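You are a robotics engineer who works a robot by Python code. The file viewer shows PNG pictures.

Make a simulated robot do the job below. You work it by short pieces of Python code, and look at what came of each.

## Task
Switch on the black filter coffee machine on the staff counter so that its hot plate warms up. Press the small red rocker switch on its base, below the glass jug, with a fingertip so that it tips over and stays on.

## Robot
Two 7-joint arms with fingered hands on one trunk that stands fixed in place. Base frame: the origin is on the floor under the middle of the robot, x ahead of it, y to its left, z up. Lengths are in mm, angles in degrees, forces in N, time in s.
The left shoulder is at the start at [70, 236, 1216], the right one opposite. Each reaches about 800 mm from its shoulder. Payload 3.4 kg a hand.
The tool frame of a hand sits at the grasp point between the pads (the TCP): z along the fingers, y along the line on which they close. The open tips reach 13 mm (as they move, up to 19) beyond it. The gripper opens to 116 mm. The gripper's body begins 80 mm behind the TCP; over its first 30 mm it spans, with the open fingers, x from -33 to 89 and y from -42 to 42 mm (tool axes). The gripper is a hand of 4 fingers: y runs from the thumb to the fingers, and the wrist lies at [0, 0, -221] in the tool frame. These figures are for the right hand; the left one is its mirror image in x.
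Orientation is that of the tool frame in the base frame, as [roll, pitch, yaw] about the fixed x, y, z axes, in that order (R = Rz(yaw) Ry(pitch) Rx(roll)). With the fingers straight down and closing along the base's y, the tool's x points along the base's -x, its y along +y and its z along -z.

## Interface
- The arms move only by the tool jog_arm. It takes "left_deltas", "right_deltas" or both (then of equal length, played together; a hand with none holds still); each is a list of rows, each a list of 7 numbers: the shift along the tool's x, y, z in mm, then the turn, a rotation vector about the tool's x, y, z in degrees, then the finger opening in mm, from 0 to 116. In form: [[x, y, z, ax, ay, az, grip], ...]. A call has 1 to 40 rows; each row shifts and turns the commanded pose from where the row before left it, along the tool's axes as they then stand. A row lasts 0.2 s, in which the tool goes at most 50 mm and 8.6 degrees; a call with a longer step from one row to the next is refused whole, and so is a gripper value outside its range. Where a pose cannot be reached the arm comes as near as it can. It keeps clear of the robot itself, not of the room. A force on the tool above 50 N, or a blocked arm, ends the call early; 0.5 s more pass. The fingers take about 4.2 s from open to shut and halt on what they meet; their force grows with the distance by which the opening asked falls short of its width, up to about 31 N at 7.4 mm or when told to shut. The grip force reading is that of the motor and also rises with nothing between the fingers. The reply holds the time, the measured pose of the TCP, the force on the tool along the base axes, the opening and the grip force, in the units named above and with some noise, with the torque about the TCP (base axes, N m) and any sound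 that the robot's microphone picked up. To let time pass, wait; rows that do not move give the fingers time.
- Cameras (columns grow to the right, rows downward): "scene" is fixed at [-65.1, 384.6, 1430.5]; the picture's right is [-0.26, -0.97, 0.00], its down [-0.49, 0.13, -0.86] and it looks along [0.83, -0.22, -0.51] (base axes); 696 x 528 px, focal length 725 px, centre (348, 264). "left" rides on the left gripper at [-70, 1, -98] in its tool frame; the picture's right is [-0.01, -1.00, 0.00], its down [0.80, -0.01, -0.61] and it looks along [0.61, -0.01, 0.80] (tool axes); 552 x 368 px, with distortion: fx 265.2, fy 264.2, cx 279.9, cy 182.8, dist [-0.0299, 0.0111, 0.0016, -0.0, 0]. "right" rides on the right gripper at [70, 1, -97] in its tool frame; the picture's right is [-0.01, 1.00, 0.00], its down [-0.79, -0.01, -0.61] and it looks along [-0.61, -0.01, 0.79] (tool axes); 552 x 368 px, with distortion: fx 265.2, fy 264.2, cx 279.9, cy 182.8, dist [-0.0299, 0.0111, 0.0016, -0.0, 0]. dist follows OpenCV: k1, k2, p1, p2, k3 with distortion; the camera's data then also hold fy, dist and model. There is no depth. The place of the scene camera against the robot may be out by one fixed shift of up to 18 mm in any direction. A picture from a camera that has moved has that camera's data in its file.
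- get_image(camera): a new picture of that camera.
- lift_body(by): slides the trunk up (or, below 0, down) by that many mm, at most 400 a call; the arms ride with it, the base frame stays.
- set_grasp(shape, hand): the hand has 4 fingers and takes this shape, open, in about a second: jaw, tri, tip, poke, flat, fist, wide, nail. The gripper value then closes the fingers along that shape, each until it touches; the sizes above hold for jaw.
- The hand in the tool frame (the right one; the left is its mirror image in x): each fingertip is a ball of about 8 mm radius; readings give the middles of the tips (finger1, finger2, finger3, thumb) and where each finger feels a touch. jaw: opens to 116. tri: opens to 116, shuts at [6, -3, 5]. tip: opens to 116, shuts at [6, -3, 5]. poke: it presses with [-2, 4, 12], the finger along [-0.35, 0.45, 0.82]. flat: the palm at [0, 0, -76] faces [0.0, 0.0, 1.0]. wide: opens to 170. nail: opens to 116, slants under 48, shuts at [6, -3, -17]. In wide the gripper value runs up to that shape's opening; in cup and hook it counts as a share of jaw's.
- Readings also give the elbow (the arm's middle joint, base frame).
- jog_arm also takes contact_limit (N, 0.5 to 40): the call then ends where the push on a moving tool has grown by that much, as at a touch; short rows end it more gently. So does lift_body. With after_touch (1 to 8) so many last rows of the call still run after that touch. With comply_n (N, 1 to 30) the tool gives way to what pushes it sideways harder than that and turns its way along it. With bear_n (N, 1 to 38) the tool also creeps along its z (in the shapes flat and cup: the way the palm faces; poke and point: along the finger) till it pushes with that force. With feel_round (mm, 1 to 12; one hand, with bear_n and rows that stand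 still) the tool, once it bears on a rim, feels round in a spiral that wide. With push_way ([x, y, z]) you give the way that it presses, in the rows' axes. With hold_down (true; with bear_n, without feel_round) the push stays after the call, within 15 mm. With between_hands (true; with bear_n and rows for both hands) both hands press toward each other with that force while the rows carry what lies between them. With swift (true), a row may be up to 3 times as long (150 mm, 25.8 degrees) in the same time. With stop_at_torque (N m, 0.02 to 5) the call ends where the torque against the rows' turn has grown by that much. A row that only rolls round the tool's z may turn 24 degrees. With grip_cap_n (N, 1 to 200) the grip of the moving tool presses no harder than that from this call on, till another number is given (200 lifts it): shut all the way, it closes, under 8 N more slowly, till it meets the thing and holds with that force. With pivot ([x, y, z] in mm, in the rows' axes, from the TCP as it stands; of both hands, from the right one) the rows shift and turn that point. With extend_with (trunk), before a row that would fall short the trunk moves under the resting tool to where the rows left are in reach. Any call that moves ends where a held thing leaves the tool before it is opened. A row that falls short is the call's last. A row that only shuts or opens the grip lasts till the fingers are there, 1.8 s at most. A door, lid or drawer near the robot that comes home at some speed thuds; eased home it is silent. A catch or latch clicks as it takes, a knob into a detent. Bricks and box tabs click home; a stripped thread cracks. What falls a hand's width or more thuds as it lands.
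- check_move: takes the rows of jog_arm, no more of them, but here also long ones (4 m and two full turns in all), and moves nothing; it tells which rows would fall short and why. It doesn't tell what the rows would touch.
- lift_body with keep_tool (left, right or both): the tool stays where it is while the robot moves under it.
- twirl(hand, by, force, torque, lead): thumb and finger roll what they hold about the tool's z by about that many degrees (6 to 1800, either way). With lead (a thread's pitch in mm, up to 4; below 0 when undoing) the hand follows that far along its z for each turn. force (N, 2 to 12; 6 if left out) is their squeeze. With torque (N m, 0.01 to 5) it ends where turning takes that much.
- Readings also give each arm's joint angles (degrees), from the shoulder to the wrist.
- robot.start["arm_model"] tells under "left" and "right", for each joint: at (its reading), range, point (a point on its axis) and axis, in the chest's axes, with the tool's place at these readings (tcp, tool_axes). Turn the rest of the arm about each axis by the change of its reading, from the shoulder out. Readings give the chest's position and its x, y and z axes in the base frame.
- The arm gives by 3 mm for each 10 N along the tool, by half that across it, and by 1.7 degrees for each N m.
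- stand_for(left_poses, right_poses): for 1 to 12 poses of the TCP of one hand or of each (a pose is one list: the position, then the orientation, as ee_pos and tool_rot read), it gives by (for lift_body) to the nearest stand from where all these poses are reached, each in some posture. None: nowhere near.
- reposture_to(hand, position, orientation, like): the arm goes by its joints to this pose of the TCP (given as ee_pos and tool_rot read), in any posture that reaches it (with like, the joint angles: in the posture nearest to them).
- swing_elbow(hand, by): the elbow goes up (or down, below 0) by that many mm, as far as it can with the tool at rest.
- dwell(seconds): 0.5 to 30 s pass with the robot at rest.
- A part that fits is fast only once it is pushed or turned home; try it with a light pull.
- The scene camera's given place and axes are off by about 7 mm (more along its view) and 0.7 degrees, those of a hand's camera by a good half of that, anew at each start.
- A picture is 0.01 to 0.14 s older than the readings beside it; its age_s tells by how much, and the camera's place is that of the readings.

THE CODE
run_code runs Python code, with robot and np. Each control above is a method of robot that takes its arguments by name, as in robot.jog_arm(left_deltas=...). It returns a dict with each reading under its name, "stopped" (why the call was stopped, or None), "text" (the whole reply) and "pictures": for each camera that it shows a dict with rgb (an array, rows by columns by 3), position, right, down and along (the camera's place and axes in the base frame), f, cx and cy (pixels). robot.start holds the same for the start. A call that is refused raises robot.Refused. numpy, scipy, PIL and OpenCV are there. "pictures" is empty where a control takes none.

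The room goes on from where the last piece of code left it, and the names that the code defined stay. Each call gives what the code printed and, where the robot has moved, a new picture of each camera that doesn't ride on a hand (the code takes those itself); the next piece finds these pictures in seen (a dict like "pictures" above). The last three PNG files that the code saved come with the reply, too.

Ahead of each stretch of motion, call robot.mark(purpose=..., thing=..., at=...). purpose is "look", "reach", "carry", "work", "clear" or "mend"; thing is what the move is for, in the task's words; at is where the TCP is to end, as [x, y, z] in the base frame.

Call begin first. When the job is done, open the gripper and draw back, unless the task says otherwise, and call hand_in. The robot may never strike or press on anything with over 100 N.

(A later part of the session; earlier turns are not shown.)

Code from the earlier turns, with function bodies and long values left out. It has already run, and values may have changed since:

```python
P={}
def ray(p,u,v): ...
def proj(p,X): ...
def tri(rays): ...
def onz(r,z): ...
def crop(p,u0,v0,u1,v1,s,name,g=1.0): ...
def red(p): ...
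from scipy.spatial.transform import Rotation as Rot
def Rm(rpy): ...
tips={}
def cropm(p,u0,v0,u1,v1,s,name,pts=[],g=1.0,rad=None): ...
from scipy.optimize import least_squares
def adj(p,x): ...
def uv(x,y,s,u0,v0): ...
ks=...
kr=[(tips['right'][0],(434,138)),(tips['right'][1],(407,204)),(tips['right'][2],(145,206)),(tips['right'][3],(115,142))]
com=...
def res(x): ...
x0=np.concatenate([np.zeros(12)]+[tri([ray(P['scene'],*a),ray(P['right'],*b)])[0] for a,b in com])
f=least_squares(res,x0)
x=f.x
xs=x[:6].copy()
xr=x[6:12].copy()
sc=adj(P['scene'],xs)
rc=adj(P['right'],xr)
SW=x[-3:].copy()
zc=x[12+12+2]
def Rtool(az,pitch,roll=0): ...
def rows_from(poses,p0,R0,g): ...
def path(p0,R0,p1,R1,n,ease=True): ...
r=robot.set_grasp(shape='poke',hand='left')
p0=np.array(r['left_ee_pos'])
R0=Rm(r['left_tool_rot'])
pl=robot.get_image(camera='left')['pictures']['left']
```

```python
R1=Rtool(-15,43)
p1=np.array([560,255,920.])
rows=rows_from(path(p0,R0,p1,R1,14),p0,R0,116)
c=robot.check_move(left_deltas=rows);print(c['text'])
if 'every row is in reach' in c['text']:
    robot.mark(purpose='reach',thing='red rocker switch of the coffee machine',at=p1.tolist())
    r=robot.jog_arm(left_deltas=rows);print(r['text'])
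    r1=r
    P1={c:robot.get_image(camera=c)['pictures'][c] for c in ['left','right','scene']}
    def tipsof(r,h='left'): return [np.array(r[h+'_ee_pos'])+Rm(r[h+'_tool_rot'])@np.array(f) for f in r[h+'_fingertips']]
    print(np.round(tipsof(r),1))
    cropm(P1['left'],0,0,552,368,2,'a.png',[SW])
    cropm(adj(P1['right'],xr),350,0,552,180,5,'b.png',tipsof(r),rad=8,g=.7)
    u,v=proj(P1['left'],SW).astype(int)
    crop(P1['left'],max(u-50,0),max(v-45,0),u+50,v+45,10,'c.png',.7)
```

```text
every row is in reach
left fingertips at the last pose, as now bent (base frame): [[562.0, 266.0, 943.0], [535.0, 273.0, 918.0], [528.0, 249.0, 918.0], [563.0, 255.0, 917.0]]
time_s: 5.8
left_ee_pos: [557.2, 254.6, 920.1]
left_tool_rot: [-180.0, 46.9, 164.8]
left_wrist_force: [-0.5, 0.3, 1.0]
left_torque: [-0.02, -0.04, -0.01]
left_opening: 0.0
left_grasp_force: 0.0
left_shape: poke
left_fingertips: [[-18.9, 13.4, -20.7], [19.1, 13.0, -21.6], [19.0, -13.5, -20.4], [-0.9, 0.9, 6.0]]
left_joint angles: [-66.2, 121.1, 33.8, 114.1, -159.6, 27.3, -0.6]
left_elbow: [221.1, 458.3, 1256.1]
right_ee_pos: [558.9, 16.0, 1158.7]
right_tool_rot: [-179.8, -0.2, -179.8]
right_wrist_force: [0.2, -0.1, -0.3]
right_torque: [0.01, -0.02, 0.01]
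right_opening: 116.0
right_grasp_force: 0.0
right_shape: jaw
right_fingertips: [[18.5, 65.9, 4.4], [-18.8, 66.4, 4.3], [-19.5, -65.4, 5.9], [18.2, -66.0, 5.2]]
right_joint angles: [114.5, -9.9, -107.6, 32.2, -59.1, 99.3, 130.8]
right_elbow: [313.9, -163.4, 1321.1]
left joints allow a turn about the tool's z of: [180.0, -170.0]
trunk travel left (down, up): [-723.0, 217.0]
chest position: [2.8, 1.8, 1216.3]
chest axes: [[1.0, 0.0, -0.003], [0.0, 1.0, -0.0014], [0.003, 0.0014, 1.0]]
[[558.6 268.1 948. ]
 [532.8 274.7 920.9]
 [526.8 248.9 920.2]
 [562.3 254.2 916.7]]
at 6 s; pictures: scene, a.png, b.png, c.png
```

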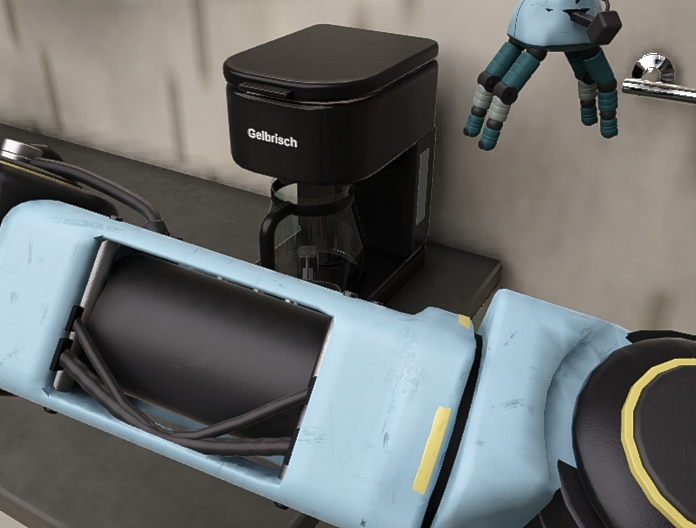

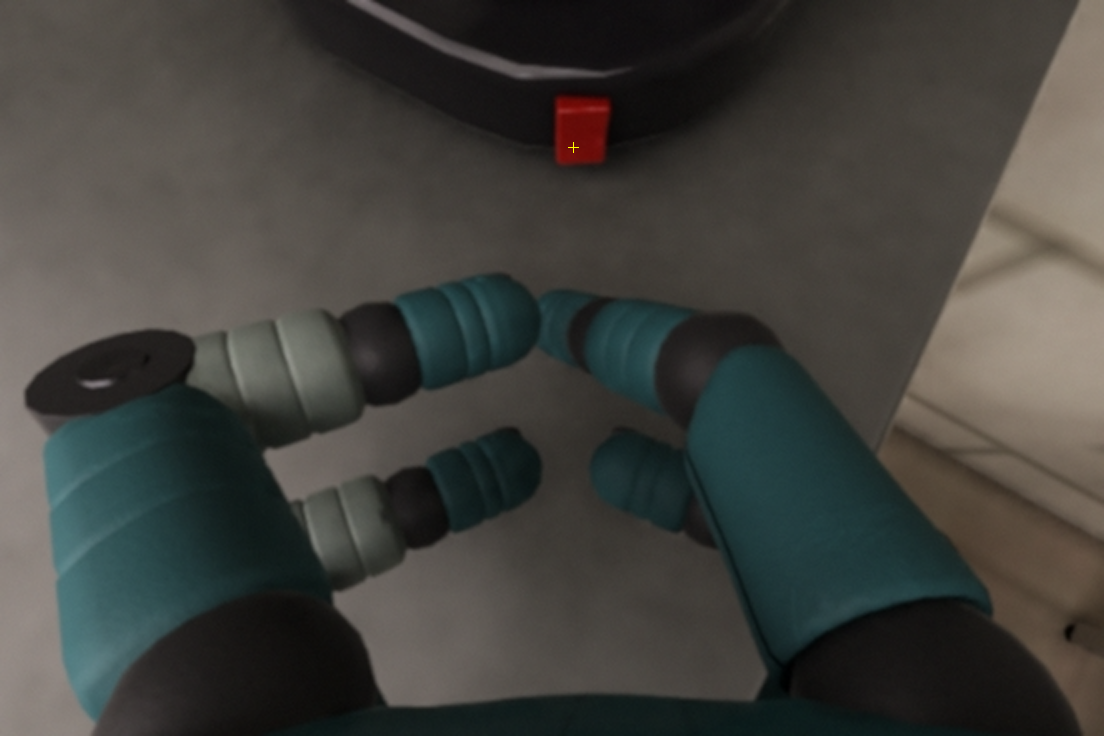

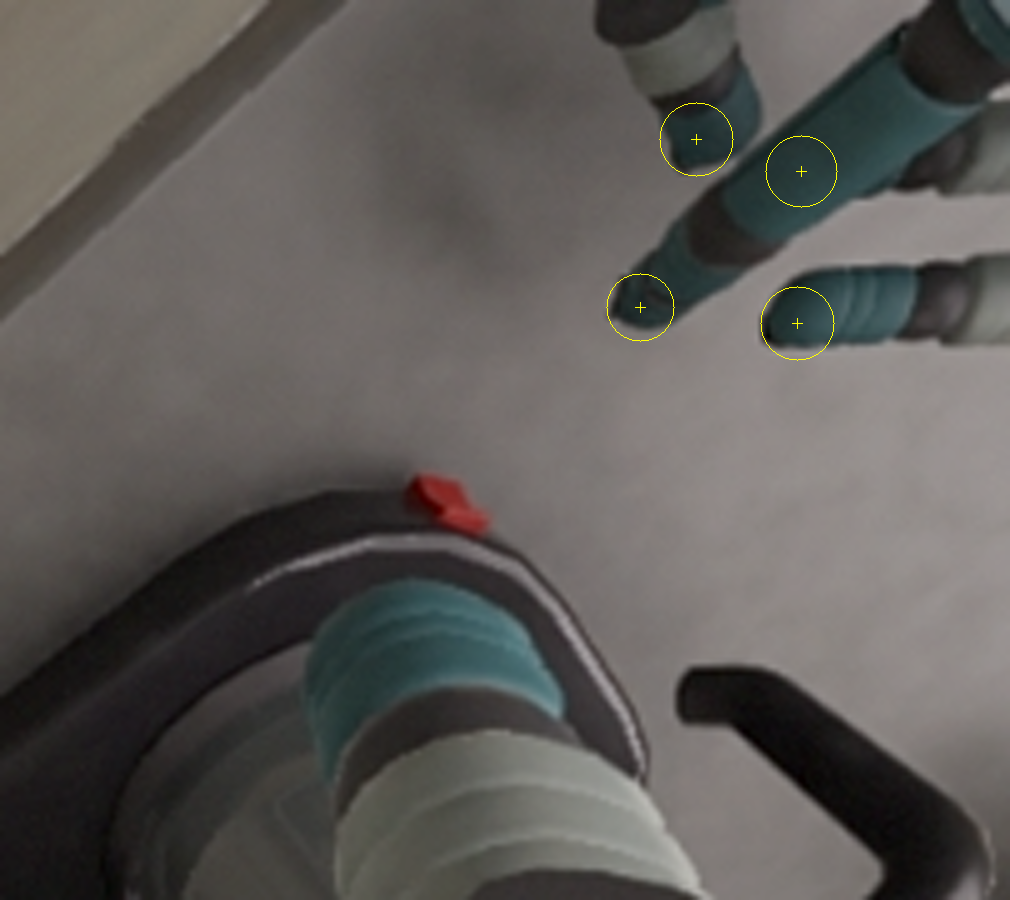

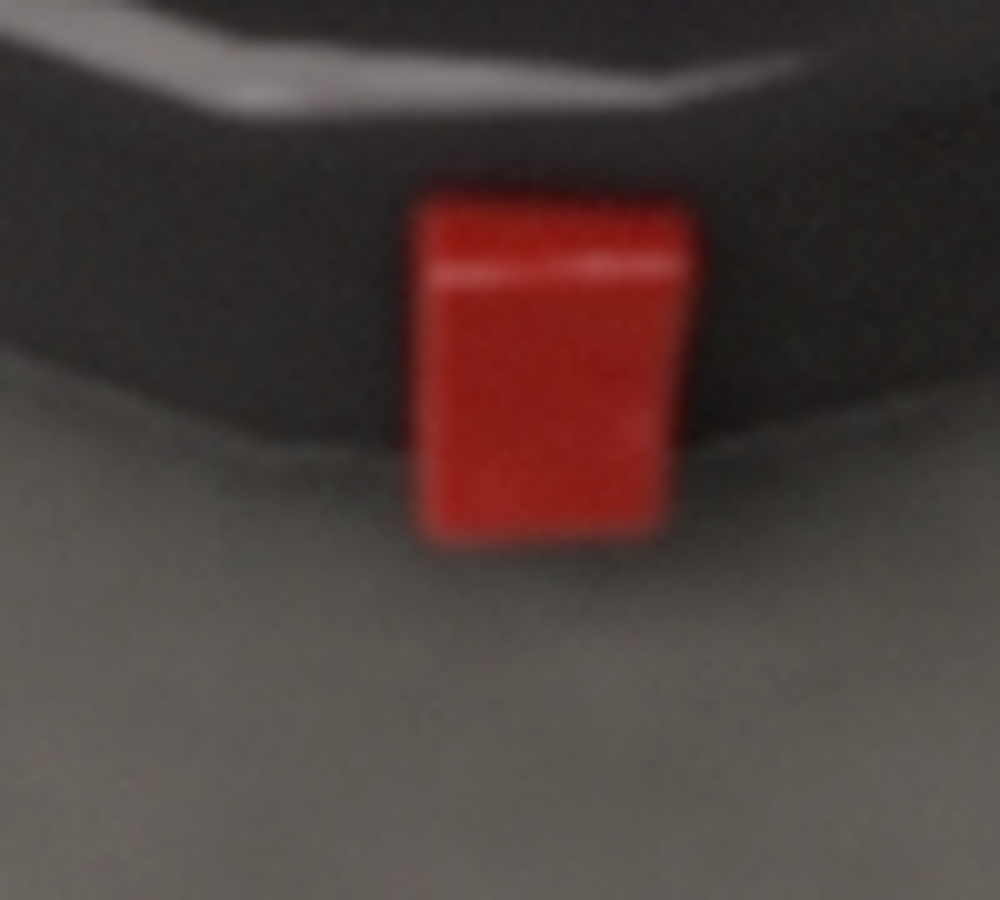

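```python
def avg(c,n=8):
    L=[robot.get_image(camera=c)['pictures'][c] for _ in range(n)]
    q=dict(L[0]);q['rgb']=np.mean([l['rgb'] for l in L],0).round().astype(np.uint8)
    for k in['position','right','down','along']:q[k]=np.mean([l[k] for l in L],0)
    return q
print(u,v)
AL=avg('left');AR=avg('right')
crop(AL,266,38,316,92,18,'a.png',.6)
crop(AR,422,86,456,114,30,'b.png',.6)
cropm(AL,200,120,400,280,5,'c.png',tipsof(r1),rad=8,g=.7)
print(AL['position'],AR['position'],P['right']['position'])
```

```text
286 73
[ 534.8  261.5 1036. ] [ 489.1   15.  1255.9] [ 489.2   14.6 1256.2]
at 6 s; pictures: a.png, b.png, c.png
```

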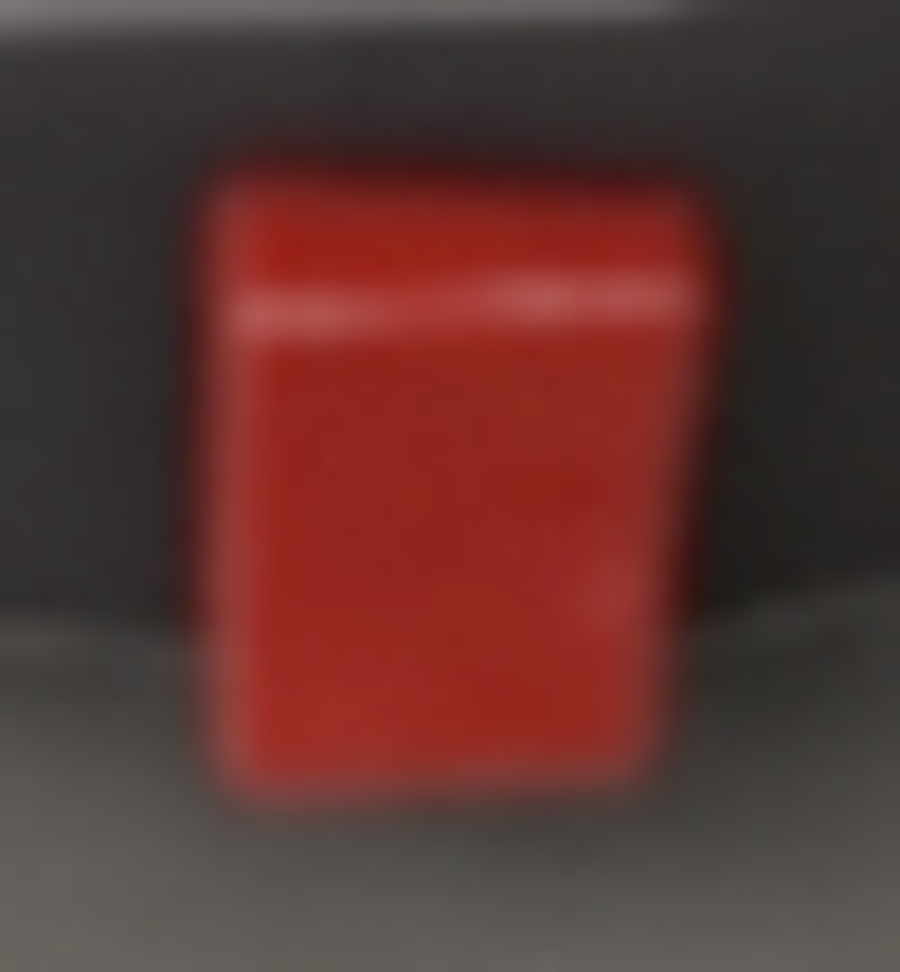

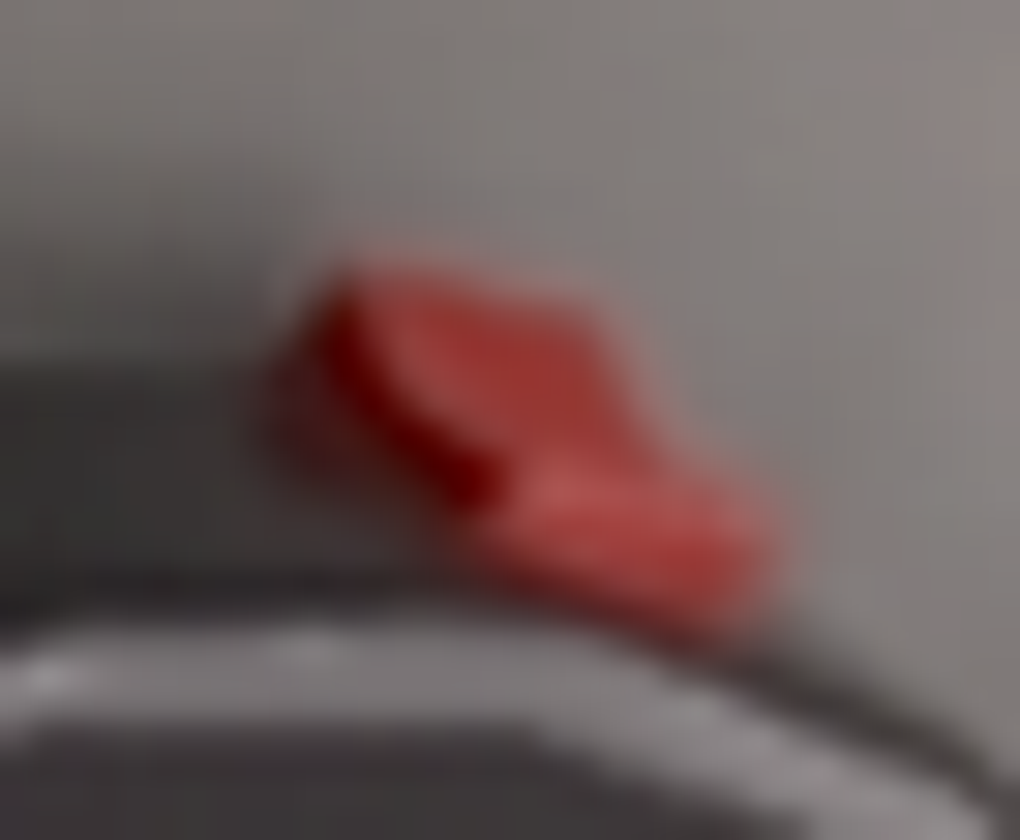

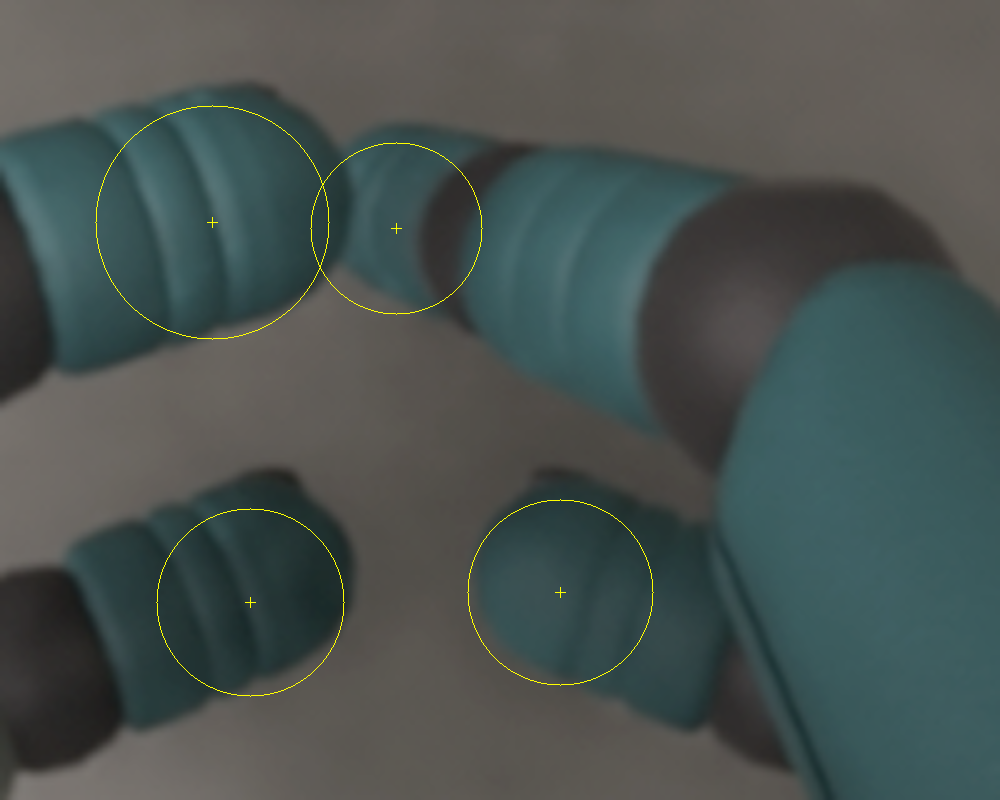

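```python
T1=tipsof(r1)
kl=[(T1[0],uv(232,200,5,200,120)),(T1[1],uv(258,580,5,200,120)),(T1[2],uv(572,578,5,200,120)),(T1[3],uv(412,208,5,200,120))]
kr2=kr+[(T1[3],uv(648,295,5,350,0)),(T1[0],uv(800,310,5,350,0)),(T1[2],uv(702,132,5,350,0))]
# corners: bottom right(-y), bottom left, top right, top left
cs=[uv(*a,16,290,305) for a in [(598,588),(385,588),(588,325),(375,325)]]
cr=[uv(*a,30,422,86) for a in [(340,260),(600,305),(520,460),(790,510)]]
cl=[uv(*a,18,266,38) for a in [(668,792),(212,808),(720,290),(208,315)]]
def rock(y):
    c=y[:3];a,t=np.radians(y[3:5]);w,h=y[5:7]
    n=np.array([np.cos(a),np.sin(a),0]);l=np.array([-np.sin(a),np.cos(a),0]);up=np.array([0,0,1])*np.cos(t)+n*np.sin(t)
    return [c-l*w/2-up*h/2,c+l*w/2-up*h/2,c-l*w/2+up*h/2,c+l*w/2+up*h/2]
def res2(x):
    s=adj(P['scene'],x[:6]);r=adj(AR,x[6:12]);l=adj(AL,x[12:18]);o=[]
    for X,m in ks:o+=list((proj(s,X)-m)/1.2)
    for i,(X,m) in enumerate(kr2):o+=list((proj(r,X)-m)/(3 if i<4 else 1))
    for X,m in kl:o+=list((proj(l,X)-m)/1.5)
    for i,(a,b) in enumerate(com[:5]):
        X=x[25+3*i:28+3*i];o+=list((proj(s,X)-a)/.7)+list((proj(r,X)-b)/.7)
    for X,a,b,c in zip(rock(x[18:25]),cs,cr,cl):
        o+=list((proj(s,X)-a)/.5)+list((proj(r,X)-b)/.5)+list((proj(l,X)-c)/.5)
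    o+=list(x[:3]/10)+list(x[3:6]/.5)+list(x[6:9]/3)+list(x[9:12]/.3)+list(x[12:15]/3)+list(x[15:18]/.3)
    return np.array(o)
f2=least_squares(res2,np.concatenate([xs,xr,np.zeros(6),SW,[-12,5,14,22],x[12:27]]));y=f2.x
sd=np.sqrt(np.diag(np.linalg.inv(f2.jac.T@f2.jac)))
print(f2.cost,y[:18].round(2));print('rocker',y[18:25].round(1),sd[18:25].round(1));print(np.round(rock(y[18:25]),1));print(y[25:].reshape(-1,3).round(1))
sc=adj(P['scene'],y[:6]);rc=adj(AR,y[6:12]);lc=adj(AL,y[12:18])
# counter height from its edge in two views, base bottom edge
for z in [872,876,880,884,888]:
    a=[onz(ray(lc,*m),z) for m in [(539,0),(438,222)]]
    b=[onz(ray(rc,*m),z) for m in [uv(350,0,5,350,0),uv(0,322,5,350,0)]]
    d=(a[1]-a[0])/np.linalg.norm(a[1]-a[0])
    print(z,[np.cross(d,q-a[0])[2].round(1) for q in b], onz(ray(lc,*uv(270,447,10,236,28)),z).round(1),onz(ray(lc,*uv(700,440,10,236,28)),z).round(1),onz(ray(rc,*uv(240,365,30,422,86)),z).round(1))
print('kink',tri([ray(rc,*uv(670,440,30,422,86)),ray(lc,*uv(210,520,18,266,38))]))
cropm(rc,422,86,456,114,30,'b.png',rock(y[18:25]),g=.6)
```

```text
16.099653017394782 [  0.06  -0.98 -18.75  -0.1    0.48  -0.08  -0.07   4.02  -3.44   0.17
  -0.31  -0.08  -0.88   1.39  -1.76   0.08   0.13   0.14]
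rocker [615.8 234.8 900.7 -11.9   7.5  14.8  21.8] [0.6 0.4 1.  1.  1.4 0.3 0.6]
[[612.9 227.8 889.9]
 [615.9 242.3 889.9]
 [615.6 227.2 911.5]
 [618.7 241.7 911.5]]
[[ 726.5   79.5 1067.9]
 [ 743.    61.3 1069. ]
 [ 743.1   61.4  969.3]
 [ 725.3   79.7  968.8]
 [ 742.3  -59.1  884.8]]
872 [np.float64(-8.0), np.float64(-6.4)] [635.8 247.6 872. ] [629.1 219.5 872. ] [625.2 236.3 872. ]
876 [np.float64(-4.5), np.float64(-3.0)] [633.3 248.  876. ] [626.8 220.5 876. ] [623.8 234.  876. ]
880 [np.float64(-1.1), np.float64(0.4)] [630.8 248.3 880. ] [624.4 221.6 880. ] [622.4 231.7 880. ]
884 [np.float64(2.3), np.float64(3.8)] [628.3 248.7 884. ] [622.1 222.7 884. ] [620.9 229.4 884. ]
888 [np.float64(5.8), np.float64(7.3)] [625.8 249.1 888. ] [619.8 223.8 888. ] [619.5 227.2 888. ]
kink (array([619.08000317, 241.37021014, 900.14576342]), [np.float64(0.4464906176442175), np.float64(0.44649061764424486)])
at 6 s; pictures: b.png
```

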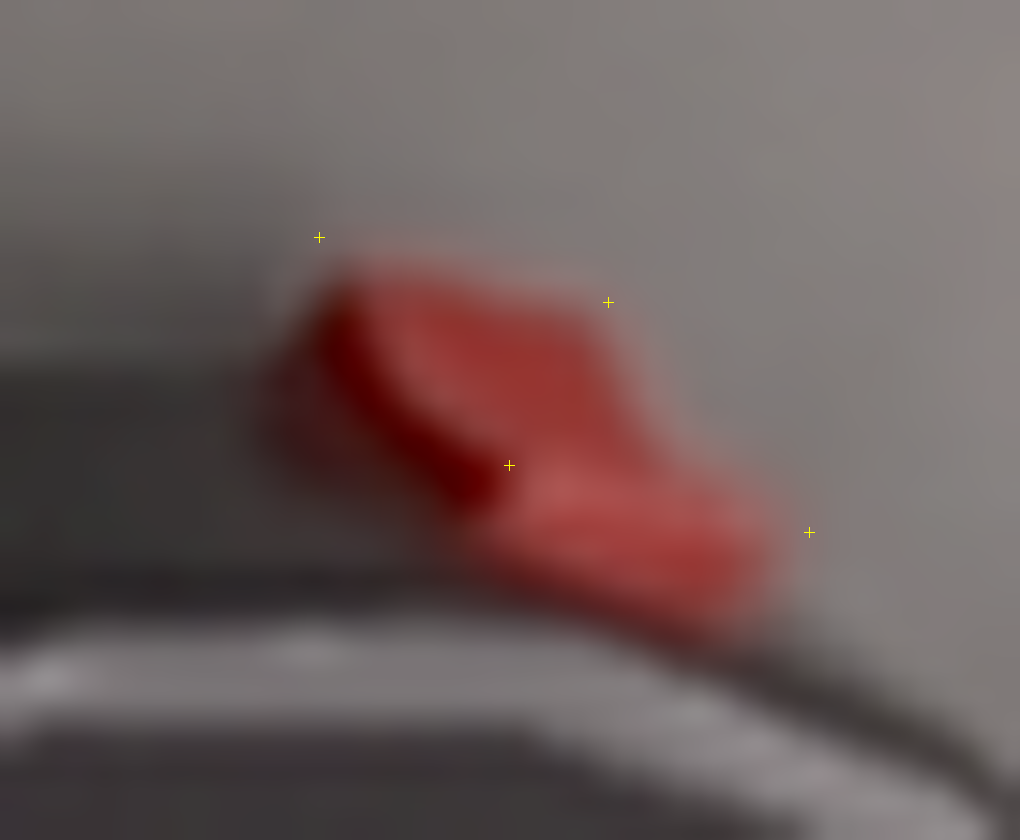

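```python
n=np.array([np.cos(np.radians(-12)),np.sin(np.radians(-12)),0])
toff=np.array([-1,.8,5.7])
tipc=np.array([615.4,234.9,895.3])-7.7*n
pc=tipc-R1@toff
p2=pc-12*n
poses=[]
mid=p2-14*n
for i in range(1,7):
    t=i/6;s=t*t*(3-2*t)
    poses.append(((1-s)**2*p1+2*s*(1-s)*mid+s*s*p2,R1))
rows=rows_from(poses,p1,R1,116)
c=robot.check_move(left_deltas=rows+rows_from([(pc+6*n,R1)],p2,R1,116));print(c['text'],p2,pc,tipc)
if 'every row is in reach' in c['text']:
    robot.mark(purpose='reach',thing='red rocker switch of the coffee machine',at=p2.tolist())
    r=robot.jog_arm(left_deltas=rows,contact_limit=4);print(r['text']);r2=r
    print(np.round(tipsof(r),1))
    L2=avg('left',4);R2=avg('right',4)
    cropm(adj(L2,y[12:18]),140,60,420,280,4,'a.png',rock(y[18:25])+[tipsof(r)[3],tipc],g=.7)
    cropm(adj(R2,y[6:12]),390,30,520,140,8,'b.png',[tipsof(r)[3],tipc],rad=8,g=.7)
```

```text
left hand would fall short: row 3, 7 (row 3: joint 1, 5 at its end (1 is at the shoulder); short by 10.0 mm and 0.0 degrees; another posture of the arm reaches the last pose; with extend_with the robot looks for a place from which the rows are in reach)
left fingertips at the last pose, as now bent (base frame): [[607.0, 248.0, 925.0], [582.0, 255.0, 897.0], [576.0, 230.0, 897.0], [611.0, 234.0, 894.0]] [591.23800666 239.47857693 898.45603695] [602.97577787 236.98363664 898.45603695] [607.86826347 236.50092002 895.3       ]
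at 6 s; pictures: scene
```

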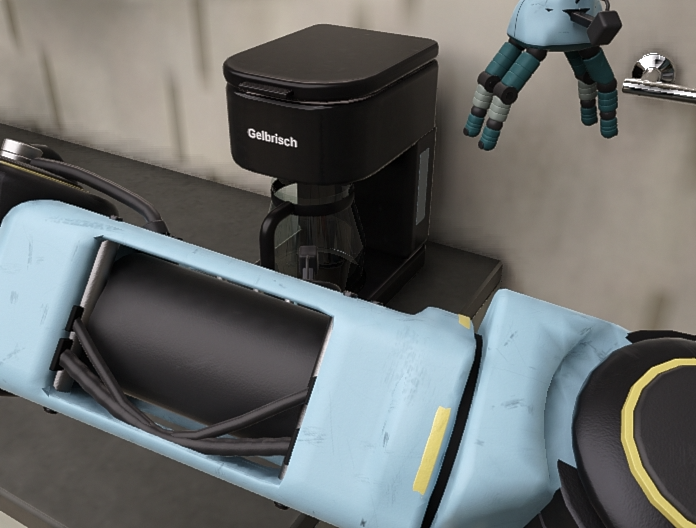

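```python
M=robot.start['arm_model']['left']
def fk(q,rd=r1):
    T=np.eye(4);pts=[]
    for i in range(7):
        a=np.array(M['axis'][i]);a=a/np.linalg.norm(a);p=np.array(M['point'][i])
        pts.append((T@np.r_[p,1])[:3])
        R=Rot.from_rotvec(a*np.radians(q[i]-M['at'][i])).as_matrix()
        E=np.eye(4);E[:3,:3]=R;E[:3,3]=p-R@p;T=T@E
    C=np.array(rd['chest axes']).T;cp=np.array(rd['chest position'])
    return cp+C@(T@np.r_[M['tcp'],1])[:3],C@T[:3,:3]@np.array(M['tool_axes']).T,cp+C@pts[3]
q1=np.array(r1['left_joint angles'])
a,b,e=fk(q1);print(a,Rot.from_matrix(b).as_euler('xyz',degrees=True),e)
def ik(p,R,q0,ez):
    def f(q):
        a,b,e=fk(q);return np.r_[a-p,5*Rot.from_matrix(R.T@b).as_rotvec(degrees=True),e[2]-ez,1e-3*(q-q0)]
    s=least_squares(f,q0);return s.x,s.cost
np.set_printoptions(suppress=True,linewidth=160)
for nm,p in [('now',p1),('press',pc+6*n)]:
    print(nm)
    for rng in [range(1250,1330,15),range(1250,1000,-20)]:
        q=q1.copy()
        for ez in rng:
            q,cst=ik(p,R1,q,ez);print(ez,q.round(0),round(cst,2),fk(q)[2].round(0))
```

```text
[553.81050721 252.94451257 921.79440566] [179.69990072  47.00538597 164.58805957] [ 221.00459842  461.61534894 1257.25415738]
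now
1250 [ -69.  120.   37.  112. -157.   27.   -4.] 0.0 [ 221.  463. 1250.]
1265 [ -65.  124.   31.  112. -162.   26.    4.] 0.0 [ 229.  454. 1265.]
1280 [ -61.  128.   25.  112. -167.   24.   14.] 0.0 [ 237.  444. 1280.]
1295 [ -58.  132.   20.  112. -173.   24.   24.] 0.0 [ 246.  431. 1295.]
1310 [ -56.  137.   16.  112. -181.   23.   37.] 0.0 [ 256.  415. 1310.]
1325 [ -54.  143.   11.  112. -189.   24.   50.] 0.0 [ 266.  394. 1325.]
1250 [ -69.  120.   37.  112. -157.   27.   -4.] 0.0 [ 221.  463. 1250.]
1230 [ -77.  116.   47.  112. -153.   29.  -13.] 0.0 [ 211.  471. 1230.]
1210 [ -86.  113.   59.  112. -149.   31.  -22.] 0.0 [ 201.  477. 1210.]
1190 [ -98.  111.   73.  112. -147.   34.  -29.] 0.0 [ 191.  481. 1190.]
1170 [-112.  110.   88.  112. -145.   36.  -35.] 0.0 [ 183.  482. 1170.]
1150 [-126.  111.  104.  112. -144.   39.  -41.] 0.0 [ 174.  481. 1150.]
1130 [-138.  113.  118.  112. -143.   41.  -47.] 0.0 [ 166.  478. 1130.]
1110 [-148.  115.  130.  112. -143.   44.  -52.] 0.0 [ 158.  473. 1110.]
1090 [-156.  119.  140.  112. -142.   47.  -57.] 0.0 [ 151.  466. 1090.]
1070 [-162.  123.  148.  112. -143.   50.  -62.] 0.0 [ 144.  456. 1070.]
1050 [-166.  128.  155.  112. -143.   53.  -67.] 0.0 [ 137.  444. 1050.]
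1030 [-170.  133.  161.  112. -145.   56.  -72.] 0.0 [ 131.  428. 1030.]
1010 [-172.  140.  166.  112. -146.   59.  -78.] 0.0 [ 126.  408. 1010.]
press
1250 [ -74.  134.   37.   99. -160.   22.    8.] 0.0 [ 272.  419. 1250.]
1265 [ -70.  138.   31.   99. -167.   21.   19.] 0.0 [ 280.  407. 1265.]
1280 [ -67.  143.   25.   99. -175.   20.   33.] 0.0 [ 288.  390. 1280.]
1295 [ -64.  149.   18.   99. -185.   20.   50.] 0.0 [ 297.  369. 1295.]
1310 [ -62.  157.   11.   99. -197.   22.   70.] 0.0 [ 307.  339. 1310.]
1325 [ -61.  175.   -3.   99. -213.   29.  105.] 0.19 [ 321.  263. 1325.]
1250 [ -74.  134.   37.   99. -160.   22.    8.] 0.0 [ 272.  419. 1250.]
1230 [ -80.  130.   46.   99. -154.   24.   -5.] 0.0 [ 261.  432. 1230.]
1210 [ -87.  126.   56.   99. -149.   27.  -15.] 0.0 [ 252.  442. 1210.]
1190 [ -95.  124.   66.   99. -146.   29.  -24.] 0.0 [ 242.  448. 1190.]
1170 [-104.  122.   78.   99. -144.   32.  -31.] 0.0 [ 233.  452. 1170.]
1150 [-113.  122.   90.   99. -143.   35.  -38.] 0.0 [ 224.  453. 1150.]
1130 [-123.  122.  101.   99. -142.   37.  -44.] 0.0 [ 216.  452. 1130.]
1110 [-131.  124.  113.   99. -142.   40.  -50.] 0.0 [ 207.  449. 1110.]
1090 [-139.  126.  123.   99. -143.   43.  -55.] 0.0 [ 199.  443. 1090.]
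1070 [-146.  129.  132.   99. -143.   46.  -61.] 0.0 [ 191.  434. 1070.]
1050 [-152.  133.  141.   99. -144.   49.  -66.] 0.0 [ 184.  422. 1050.]
1030 [-157.  138.  149.   99. -146.   52.  -72.] 0.0 [ 177.  407. 1030.]
1010 [-161.  144.  156.   99. -148.   55.  -78.] 0.0 [ 170.  387. 1010.]
at 6 s; pictures: none, as the robot has not moved
```

```python
lo=np.array(M['range'])[:,0];hi=np.array(M['range'])[:,1]
def best(p,R):
    q=q1.copy();b=(-99,None,None)
    for ez in range(1220,1330,8):
        q,cst=ik(p,R,q,ez);m=min((q-lo).min(),(hi-q).min())
        if cst<.1 and m>b[0]:b=(round(m,1),ez,q.round(0))
    return b
def plan(az,pt,roll=0,N=7):
    R=Rtool(az,pt,roll);pc=tipc-R@toff;p2=pc-12*n;mid=p2-14*n
    rv=Rot.from_matrix(R1.T@R).as_rotvec();poses=[]
    for i in range(1,N+1):
        t=i/N;s=t*t*(3-2*t)
        poses.append(((1-s)**2*p1+2*s*(1-s)*mid+s*s*p2,R1@Rot.from_rotvec(rv*s).as_matrix()))
    return R,pc,p2,rows_from(poses,p1,R1,116)
for az,pt in [(-22,43),(-26,43),(-30,43),(-35,43),(-26,46),(-30,46),(-30,40)]:
    R,pc,p2,rows=plan(az,pt)
    print(az,pt,best(pc+8*n,R))
    print(robot.check_move(left_deltas=rows+rows_from([(pc+6*n,R)],p2,R,116))['text'])
    print('knuckle1',(pc+3*n+R@[-19,57,-36]).round(0),'cam',(pc+3*n+R@[-89,0,-85]).round(0))
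```

```text
-22 43 (np.float64(-6.4), 1260, array([ -71.,  136.,   32.,   96., -170.,   13.,   16.]))
left hand would fall short: row 3, 5 (row 3: joint 1, 5 at its end (1 is at the shoulder); short by 6.0 mm and 1.0 degrees; another posture of the arm reaches the last pose; with extend_with the robot looks for a place from which the rows are in reach)
left fingertips at the last pose, as now bent (base frame): [[609.0, 248.0, 925.0], [585.0, 258.0, 897.0], [575.0, 234.0, 897.0], [611.0, 234.0, 894.0]]
knuckle1 [615. 295. 937.] cam [ 605.  238. 1022.]
-26 43 (np.float64(-7.2), 1252, array([ -73.,  134.,   35.,   94., -164.,    8.,    4.]))
left hand would fall short: row 3, 5 (row 3: joint 1, 5 at its end (1 is at the shoulder); short by 6.0 mm and 1.0 degrees; another posture of the arm reaches the last pose; with extend_with the robot looks for a place from which the rows are in reach)
left fingertips at the last pose, as now bent (base frame): [[610.0, 248.0, 925.0], [587.0, 260.0, 897.0], [575.0, 236.0, 897.0], [611.0, 234.0, 894.0]]
knuckle1 [619. 294. 937.] cam [ 605.  238. 1022.]
-30 43 (np.float64(-7.1), 1252, array([ -73.,  134.,   34.,   92., -168.,    3.,    4.]))
left hand would fall short: row 3, 5, 8 (row 3: joint 1, 5 at its end (1 is at the shoulder); short by 5.0 mm and 1.0 degrees; another posture of the arm reaches the last pose; with extend_with the robot looks for a place from which the rows are in reach)
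left fingertips at the last pose, as now bent (base frame): [[611.0, 248.0, 925.0], [588.0, 261.0, 898.0], [575.0, 239.0, 897.0], [611.0, 234.0, 894.0]]
knuckle1 [623. 294. 937.] cam [ 605.  238. 1022.]
-35 43 (np.float64(-9.3), 1244, array([ -75.,  132.,   37.,   89.,  -21.,    3., -147.]))
left hand would fall short: row 4, 7, 8 (row 4: joint 1, 5 at its end (1 is at the shoulder); short by 10.0 mm and 4.0 degrees; another posture of the arm reaches the last pose; with extend_with the robot looks for a place from which the rows are in reach)
left fingertips at the last pose, as now bent (base frame): [[612.0, 248.0, 925.0], [591.0, 263.0, 898.0], [576.0, 242.0, 897.0], [611.0, 234.0, 894.0]]
knuckle1 [628. 292. 937.] cam [ 605.  239. 1022.]
-26 46 (np.float64(-3.4), 1268, array([ -69.,  138.,   30.,   93., -154.,    6.,   -1.]))
left hand would fall short: row 8 (row 8: joint 1, 5 at its end (1 is at the shoulder); short by 10.0 mm and 0.0 degrees; another posture of the arm reaches the last pose; with extend_with the robot looks for a place from which the rows are in reach)
left fingertips at the last pose, as now bent (base frame): [[611.0, 248.0, 926.0], [587.0, 260.0, 899.0], [575.0, 236.0, 899.0], [611.0, 234.0, 894.0]]
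knuckle1 [621. 293. 938.] cam [ 611.  235. 1022.]
-30 46 (np.float64(-3.4), 1268, array([ -69.,  138.,   29.,   91., -146.,    2.,  -11.]))
left hand would fall short: row 8 (row 8: joint 1, 5 at its end (1 is at the shoulder); short by 18.0 mm and 0.0 degrees; another posture of the arm reaches the last pose; with extend_with the robot looks for a place from which the rows are in reach)
left fingertips at the last pose, as now bent (base frame): [[612.0, 247.0, 925.0], [589.0, 261.0, 899.0], [576.0, 239.0, 899.0], [611.0, 234.0, 893.0]]
knuckle1 [625. 293. 938.] cam [ 611.  235. 1022.]
-30 40 (np.float64(-14.0), 1228, array([ -80.,  128.,   43.,   93., -157.,    5.,  -14.]))
left hand would fall short: row 3, 4, 5, 8 (row 3: joint 1, 5 at its end (1 is at the shoulder); short by 12.0 mm and 3.0 degrees; another posture of the arm reaches the last pose; with extend_with the robot looks for a place from which the rows are in reach)
left fingertips at the last pose, as now bent (base frame): [[609.0, 249.0, 925.0], [588.0, 262.0, 896.0], [575.0, 239.0, 896.0], [611.0, 234.0, 894.0]]
knuckle1 [621. 295. 936.] cam [ 599.  242. 1021.]
at 6 s; pictures: scene
```

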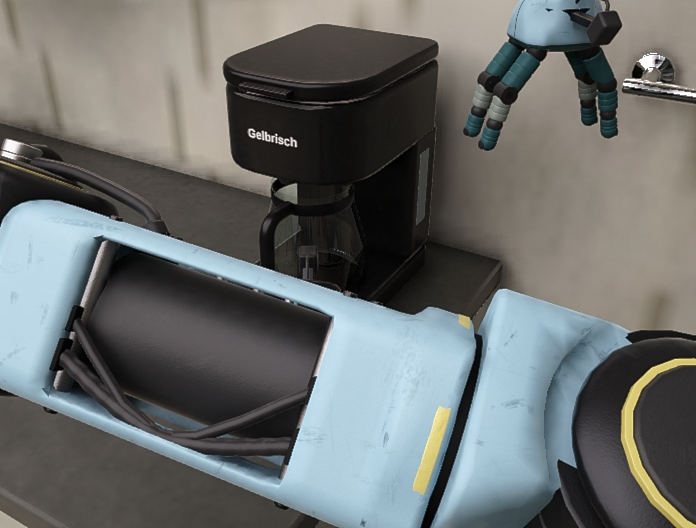

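```python
def best(p,R):
    q=q1.copy();b=(-99,None,None)
    for ez in range(1236,1400,8):
        q,cst=ik(p,R,q,ez);m=min((q-lo).min(),(hi-q).min())
        if cst<.1 and m>b[0]:b=(round(m,1),ez,q.round(0))
    return b
for dz in [22,50,80,110]:
    print('dz',dz,'now',best(p1+[0,0,dz],R1))
    for az,pt in [(-15,43),(-20,43),(-20,45),(-24,44)]:
        R,pc,p2,rows=plan(az,pt)
        print('  ',az,pt,best(pc+8*n+[0,0,dz],R))
wn=np.array([-.7071,.7071,0]);w0=np.array([742.3,-59.1,0])
def onwall(r,d=0):
    o,v=r;return o+v*((w0-o)@wn+d)/(v@wn)
print('rail mount',onwall(ray(sc,655,69)))
for d in [40,60,80]:
    print(d,onwall(ray(sc,625,86),d).round(0),onwall(ray(sc,695,96),d).round(0),onwall(ray(rc,10,282),d).round(0))
print([((t-w0)@wn).round(0) for t in tips['right']])
```

```text
dz 22 now (np.float64(6.7), 1284, array([ -58.,  125.,   27.,  114., -157.,   25.,    3.]))
   -15 43 (np.float64(0.8), 1284, array([ -65.,  139.,   28.,  101., -163.,   20.,   18.]))
   -20 43 (np.float64(-0.6), 1276, array([ -67.,  136.,   30.,   99., -161.,   15.,   10.]))
   -20 45 (np.float64(2.4), 1292, array([ -63.,  141.,   25.,   98., -162.,   12.,   15.]))
   -24 44 (np.float64(-0.4), 1276, array([ -66.,  136.,   30.,   97., -154.,   10.,   -1.]))
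dz 50 now (np.float64(15.1), 1300, array([ -51.,  124.,   24.,  117., -149.,   25.,   -4.]))
   -15 43 (np.float64(6.6), 1308, array([ -59.,  140.,   25.,  103., -157.,   18.,   16.]))
   -20 43 (np.float64(6.3), 1300, array([ -60.,  137.,   26.,  102., -155.,   13.,    7.]))
   -20 45 (np.float64(7.4), 1308, array([ -58.,  140.,   25.,  101., -147.,   12.,    1.]))
   -24 44 (np.float64(6.5), 1300, array([ -60.,  137.,   26.,  100., -145.,    9.,   -6.]))
dz 80 now (np.float64(22.2), 1316, array([ -44.,  124.,   22.,  118., -139.,   25.,  -12.]))
   -15 43 (np.float64(10.1), 1316, array([ -55.,  137.,   27.,  105., -142.,   19.,   -1.]))
   -20 43 (np.float64(10.7), 1316, array([ -54.,  136.,   26.,  104., -140.,   13.,   -8.]))
   -20 45 (np.float64(10.6), 1316, array([ -54.,  136.,   27.,  103., -126.,   14.,  -21.]))
   -24 44 (np.float64(10.9), 1316, array([ -54.,  136.,   25.,  102., -123.,    9.,  -27.]))
dz 110 now (np.float64(24.6), 1316, array([ -40.,  121.,   25.,  119., -126.,   28.,  -25.]))
   -15 43 (np.float64(13.4), 1316, array([ -53.,  132.,   32.,  107., -127.,   23.,  -18.]))
   -20 43 (np.float64(14.1), 1316, array([ -52.,  132.,   30.,  105., -120.,   17.,  -30.]))
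   -20 45 (np.float64(13.7), 1316, array([ -52.,  132.,   31.,  104., -111.,   19.,  -38.]))
   -24 44 (np.float64(14.2), 1316, array([ -52.,  132.,   30.,  103., -103.,   15.,  -49.]))
rail mount [ 637.06673377 -164.33326623 1181.31635925]
40 [ 624. -120. 1169.] [ 573. -172. 1169.] [ 616. -129. 1173.]
60 [ 608. -108. 1175.] [ 558. -159. 1175.] [ 603. -113. 1181.]
80 [ 592.  -96. 1180.] [ 543. -146. 1181.] [ 590.  -98. 1190.]
[np.float64(242.0), np.float64(216.0), np.float64(122.0), np.float64(148.0)]
at 6 s; pictures: none, as the robot has not moved
```

```python
RP,pc,p2,_=plan(-18,43)
robot.mark(purpose='reach',thing='red rocker switch of the coffee machine',at=p2.tolist())
r=robot.lift_body(by=-70,keep_tool='left');print(r['text'])
pa=np.array(r['left_ee_pos']);Ra=Rm(r['left_tool_rot'])
print(np.round(tipsof(r),1))
print(robot.check_move(left_deltas=[[0,0,0,0,0,0,116]])['text'])
def plan2(pa,Ra,N=6):
    rv=Rot.from_matrix(Ra.T@RP).as_rotvec();poses=[];mid=p2-14*n
    for i in range(1,N+1):
        t=i/N;s=t*t*(3-2*t)
        poses.append(((1-s)**2*pa+2*s*(1-s)*mid+s*s*p2,Ra@Rot.from_rotvec(rv*s).as_matrix()))
    return rows_from(poses,pa,Ra,116)
rows=plan2(pa,Ra)
c=robot.check_move(left_deltas=rows+rows_from([(pc+7*n,RP)],p2,RP,116));print(c['text'],p2,pc)
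if 'every row is in reach' in c['text'] and not r['stopped']:
    r=robot.jog_arm(left_deltas=rows,contact_limit=4);print(r['text']);r2=r
    print(np.round(tipsof(r),1))
    L2=avg('left',4);R2=avg('right',4)
    cropm(adj(L2,y[12:18]),140,60,420,280,4,'a.png',rock(y[18:25])+[tipsof(r)[3],tipc],g=.7)
    cropm(adj(R2,y[6:12]),410,50,540,160,8,'b.png',[tipsof(r)[3],tipc],rad=8,g=.7)
```

```text
time_s: 7.5
left_ee_pos: [558.4, 254.0, 920.4]
left_tool_rot: [-179.9, 46.8, 165.0]
left_wrist_force: [0.4, -0.1, 0.6]
left_torque: [-0.01, 0.02, -0.01]
left_opening: 0.0
left_grasp_force: 0.0
left_shape: poke
left_fingertips: [[-18.9, 13.4, -20.7], [19.1, 13.0, -21.6], [19.0, -13.5, -20.4], [-0.9, 0.9, 6.0]]
left_joint angles: [-45.4, 123.0, 23.2, 119.4, -141.1, 25.8, -10.7]
left_elbow: [201.3, 457.5, 1238.3]
right_ee_pos: [559.2, 14.0, 1088.4]
right_tool_rot: [-179.8, -0.2, -179.8]
right_wrist_force: [-0.2, -1.5, 0.0]
right_torque: [-0.03, -0.02, 0.0]
right_opening: 116.0
right_grasp_force: 0.1
right_shape: jaw
right_fingertips: [[18.5, 65.9, 4.4], [-18.8, 66.4, 4.3], [-19.5, -65.4, 5.9], [18.2, -66.0, 5.2]]
right_joint angles: [114.4, -10.1, -107.4, 31.6, -59.4, 99.6, 130.5]
right_elbow: [312.0, -163.4, 1247.9]
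trunk travel left (down, up): [-653.0, 287.0]
chest position: [4.0, 2.3, 1146.4]
chest axes: [[1.0, 0.0, -0.0031], [0.0, 1.0, -0.0014], [0.0031, 0.0014, 1.0]]
[[559.8 267.5 948.3]
 [534.  274.  921.2]
 [528.  248.2 920.5]
 [563.5 253.6 916.9]]
every row is in reach
left fingertips at the last pose, as now bent (base frame): [[558.0, 268.0, 948.0], [533.0, 275.0, 920.0], [527.0, 249.0, 920.0], [562.0, 254.0, 917.0]]
every row is in reach
left fingertips at the last pose, as now bent (base frame): [[610.0, 250.0, 927.0], [586.0, 258.0, 899.0], [578.0, 233.0, 899.0], [614.0, 236.0, 895.0]] [591.26997507 239.7339683  898.45603695] [603.00774628 237.23902801 898.45603695]
time_s: 9.8
left_ee_pos: [590.4, 241.6, 897.8]
left_tool_rot: [180.0, 46.9, 162.3]
left_wrist_force: [-0.1, 0.4, 0.2]
left_torque: [0.02, -0.02, 0.01]
left_opening: 0.0
left_grasp_force: 0.0
left_shape: poke
left_fingertips: [[-18.9, 13.4, -20.7], [19.1, 13.0, -21.6], [19.0, -13.5, -20.4], [-0.9, 0.9, 6.0]]
left_joint angles: [-55.5, 129.2, 29.1, 110.1, -143.1, 21.0, -8.4]
left_elbow: [238.3, 439.1, 1231.0]
right_ee_pos: [559.0, 14.2, 1088.1]
right_tool_rot: [-179.8, -0.2, -179.8]
right_wrist_force: [-0.2, -0.4, 0.5]
right_torque: [0.04, 0.06, -0.03]
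right_opening: 116.0
right_grasp_force: 0.1
right_shape: jaw
right_fingertips: [[18.5, 65.9, 4.4], [-18.8, 66.4, 4.3], [-19.5, -65.4, 5.9], [18.2, -66.0, 5.2]]
right_joint angles: [114.4, -10.1, -107.4, 31.8, -59.4, 99.6, 130.6]
right_elbow: [312.0, -163.4, 1247.9]
left joints allow a turn about the tool's z of: [190.0, -200.0]
trunk travel left (down, up): [-653.0, 287.0]
chest position: [4.2, 2.3, 1146.4]
chest axes: [[1.0, 0.0, -0.0032], [0.0, 1.0, -0.0014], [0.0032, 0.0014, 1.0]]
[[592.4 255.  925.7]
 [566.9 262.7 898.6]
 [559.7 237.2 897.9]
 [595.4 240.9 894.4]]
at 10 s; pictures: scene, a.png, b.png
```

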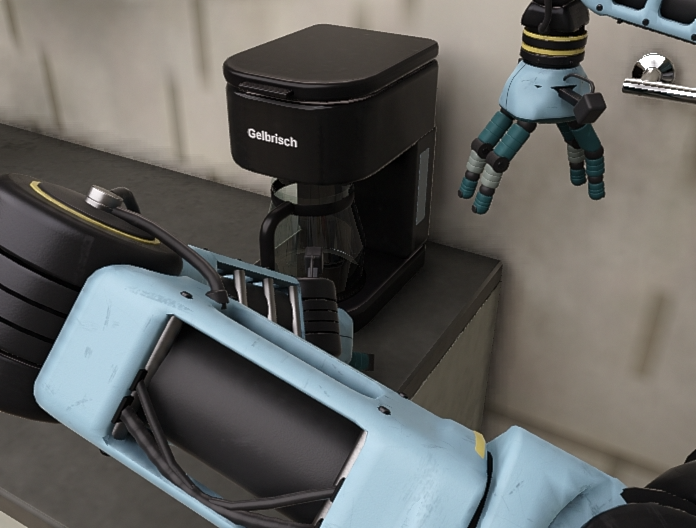

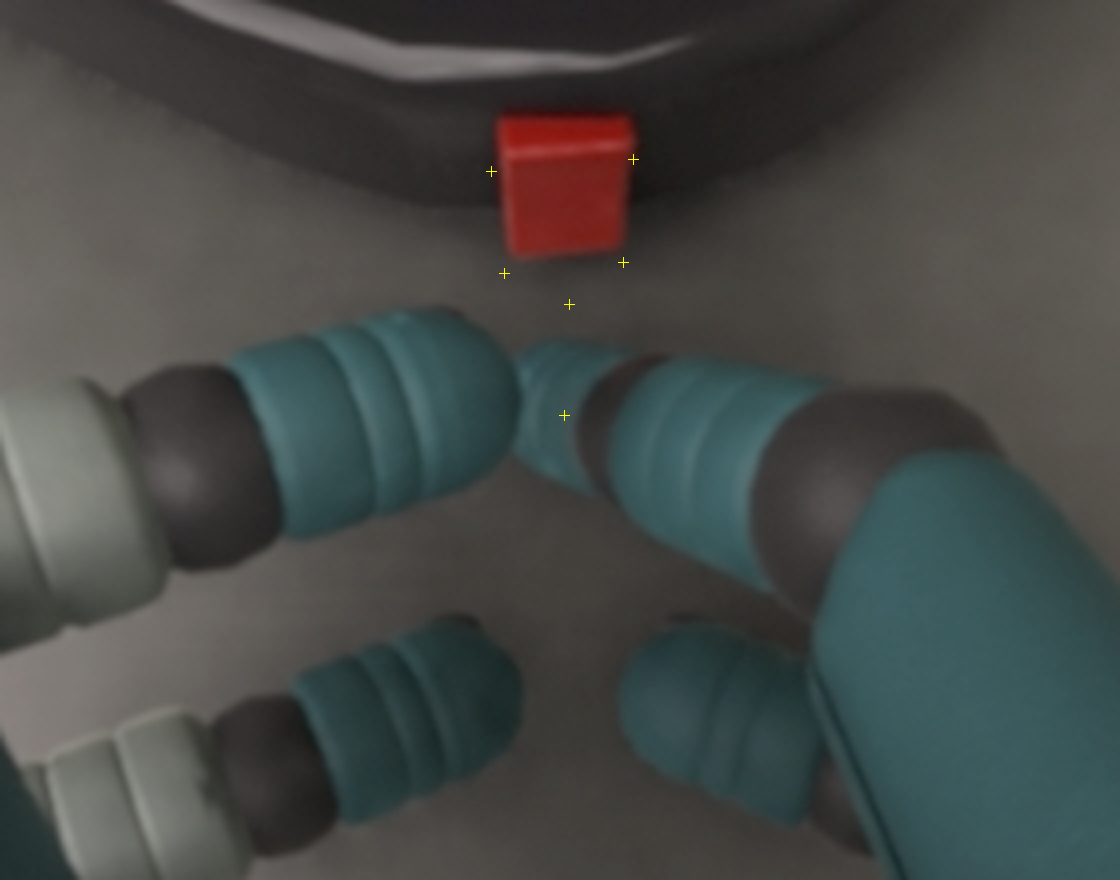

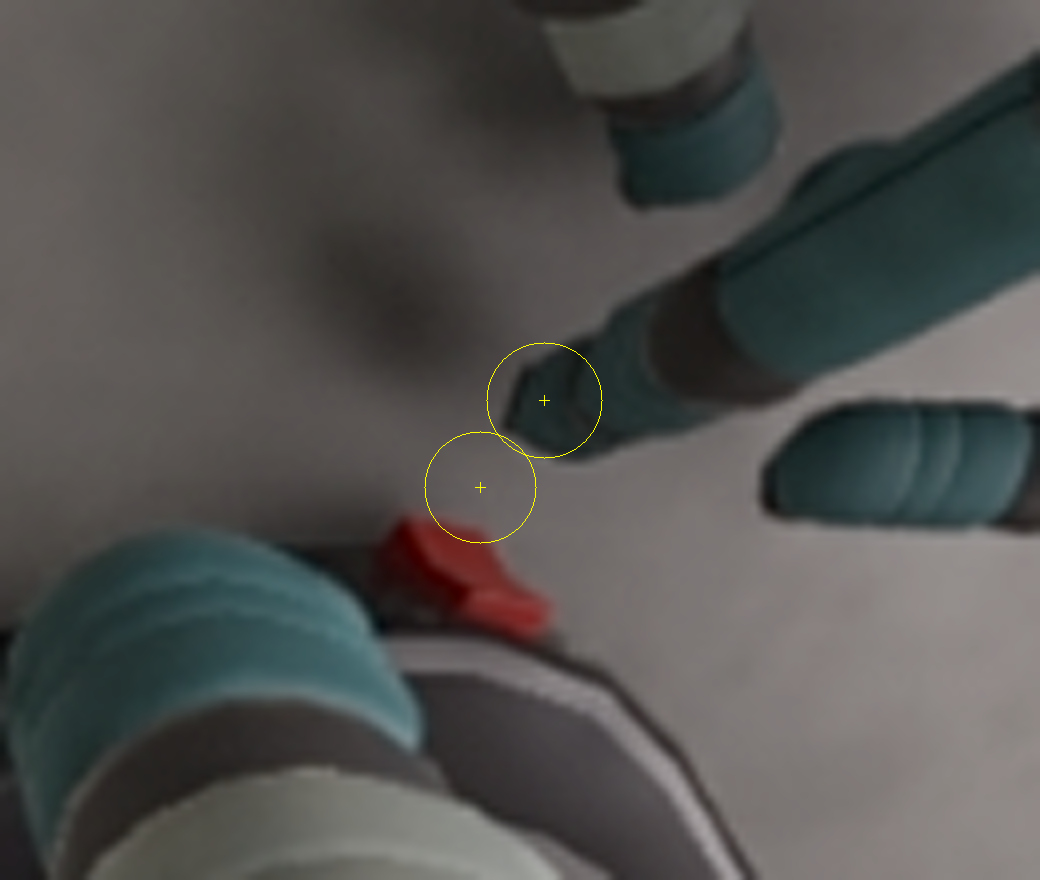

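```python
l2=adj(L2,y[12:18]);c2=adj(R2,y[6:12])
Q=[]
for a,b in [((626,248),(405,517)),((510,260),(485,528)),((636,140),(472,588)),((502,153),(552,602)),((570,412),(565,402))]:
    X,e=tri([ray(l2,*uv(*a,4,140,60)),ray(c2,*uv(*b,8,410,50))]);Q.append(X);print(X.round(1),np.round(e,1))
ctr=np.mean(Q[:4],0);lat=np.array([-n[1],n[0],0]);d=Q[4]-ctr
print('tip rel. rocker centre: fwd,left,up',d@n,d@lat,d[2])
```

```text
[612.7 227.9 894.6] [0.1 0.1]
[615.4 241.4 893.4] [0.5 0.5]
[615.3 227.2 914.7] [0.7 0.7]
[618.2 240.4 913.6] [1. 1.]
[594.4 240.6 898.7] [0.3 0.3]
tip rel. rocker centre: fwd,left,up -21.8893547472156 1.8885427240451131 -5.421608507360361
at 10 s; pictures: none, as the robot has not moved
```

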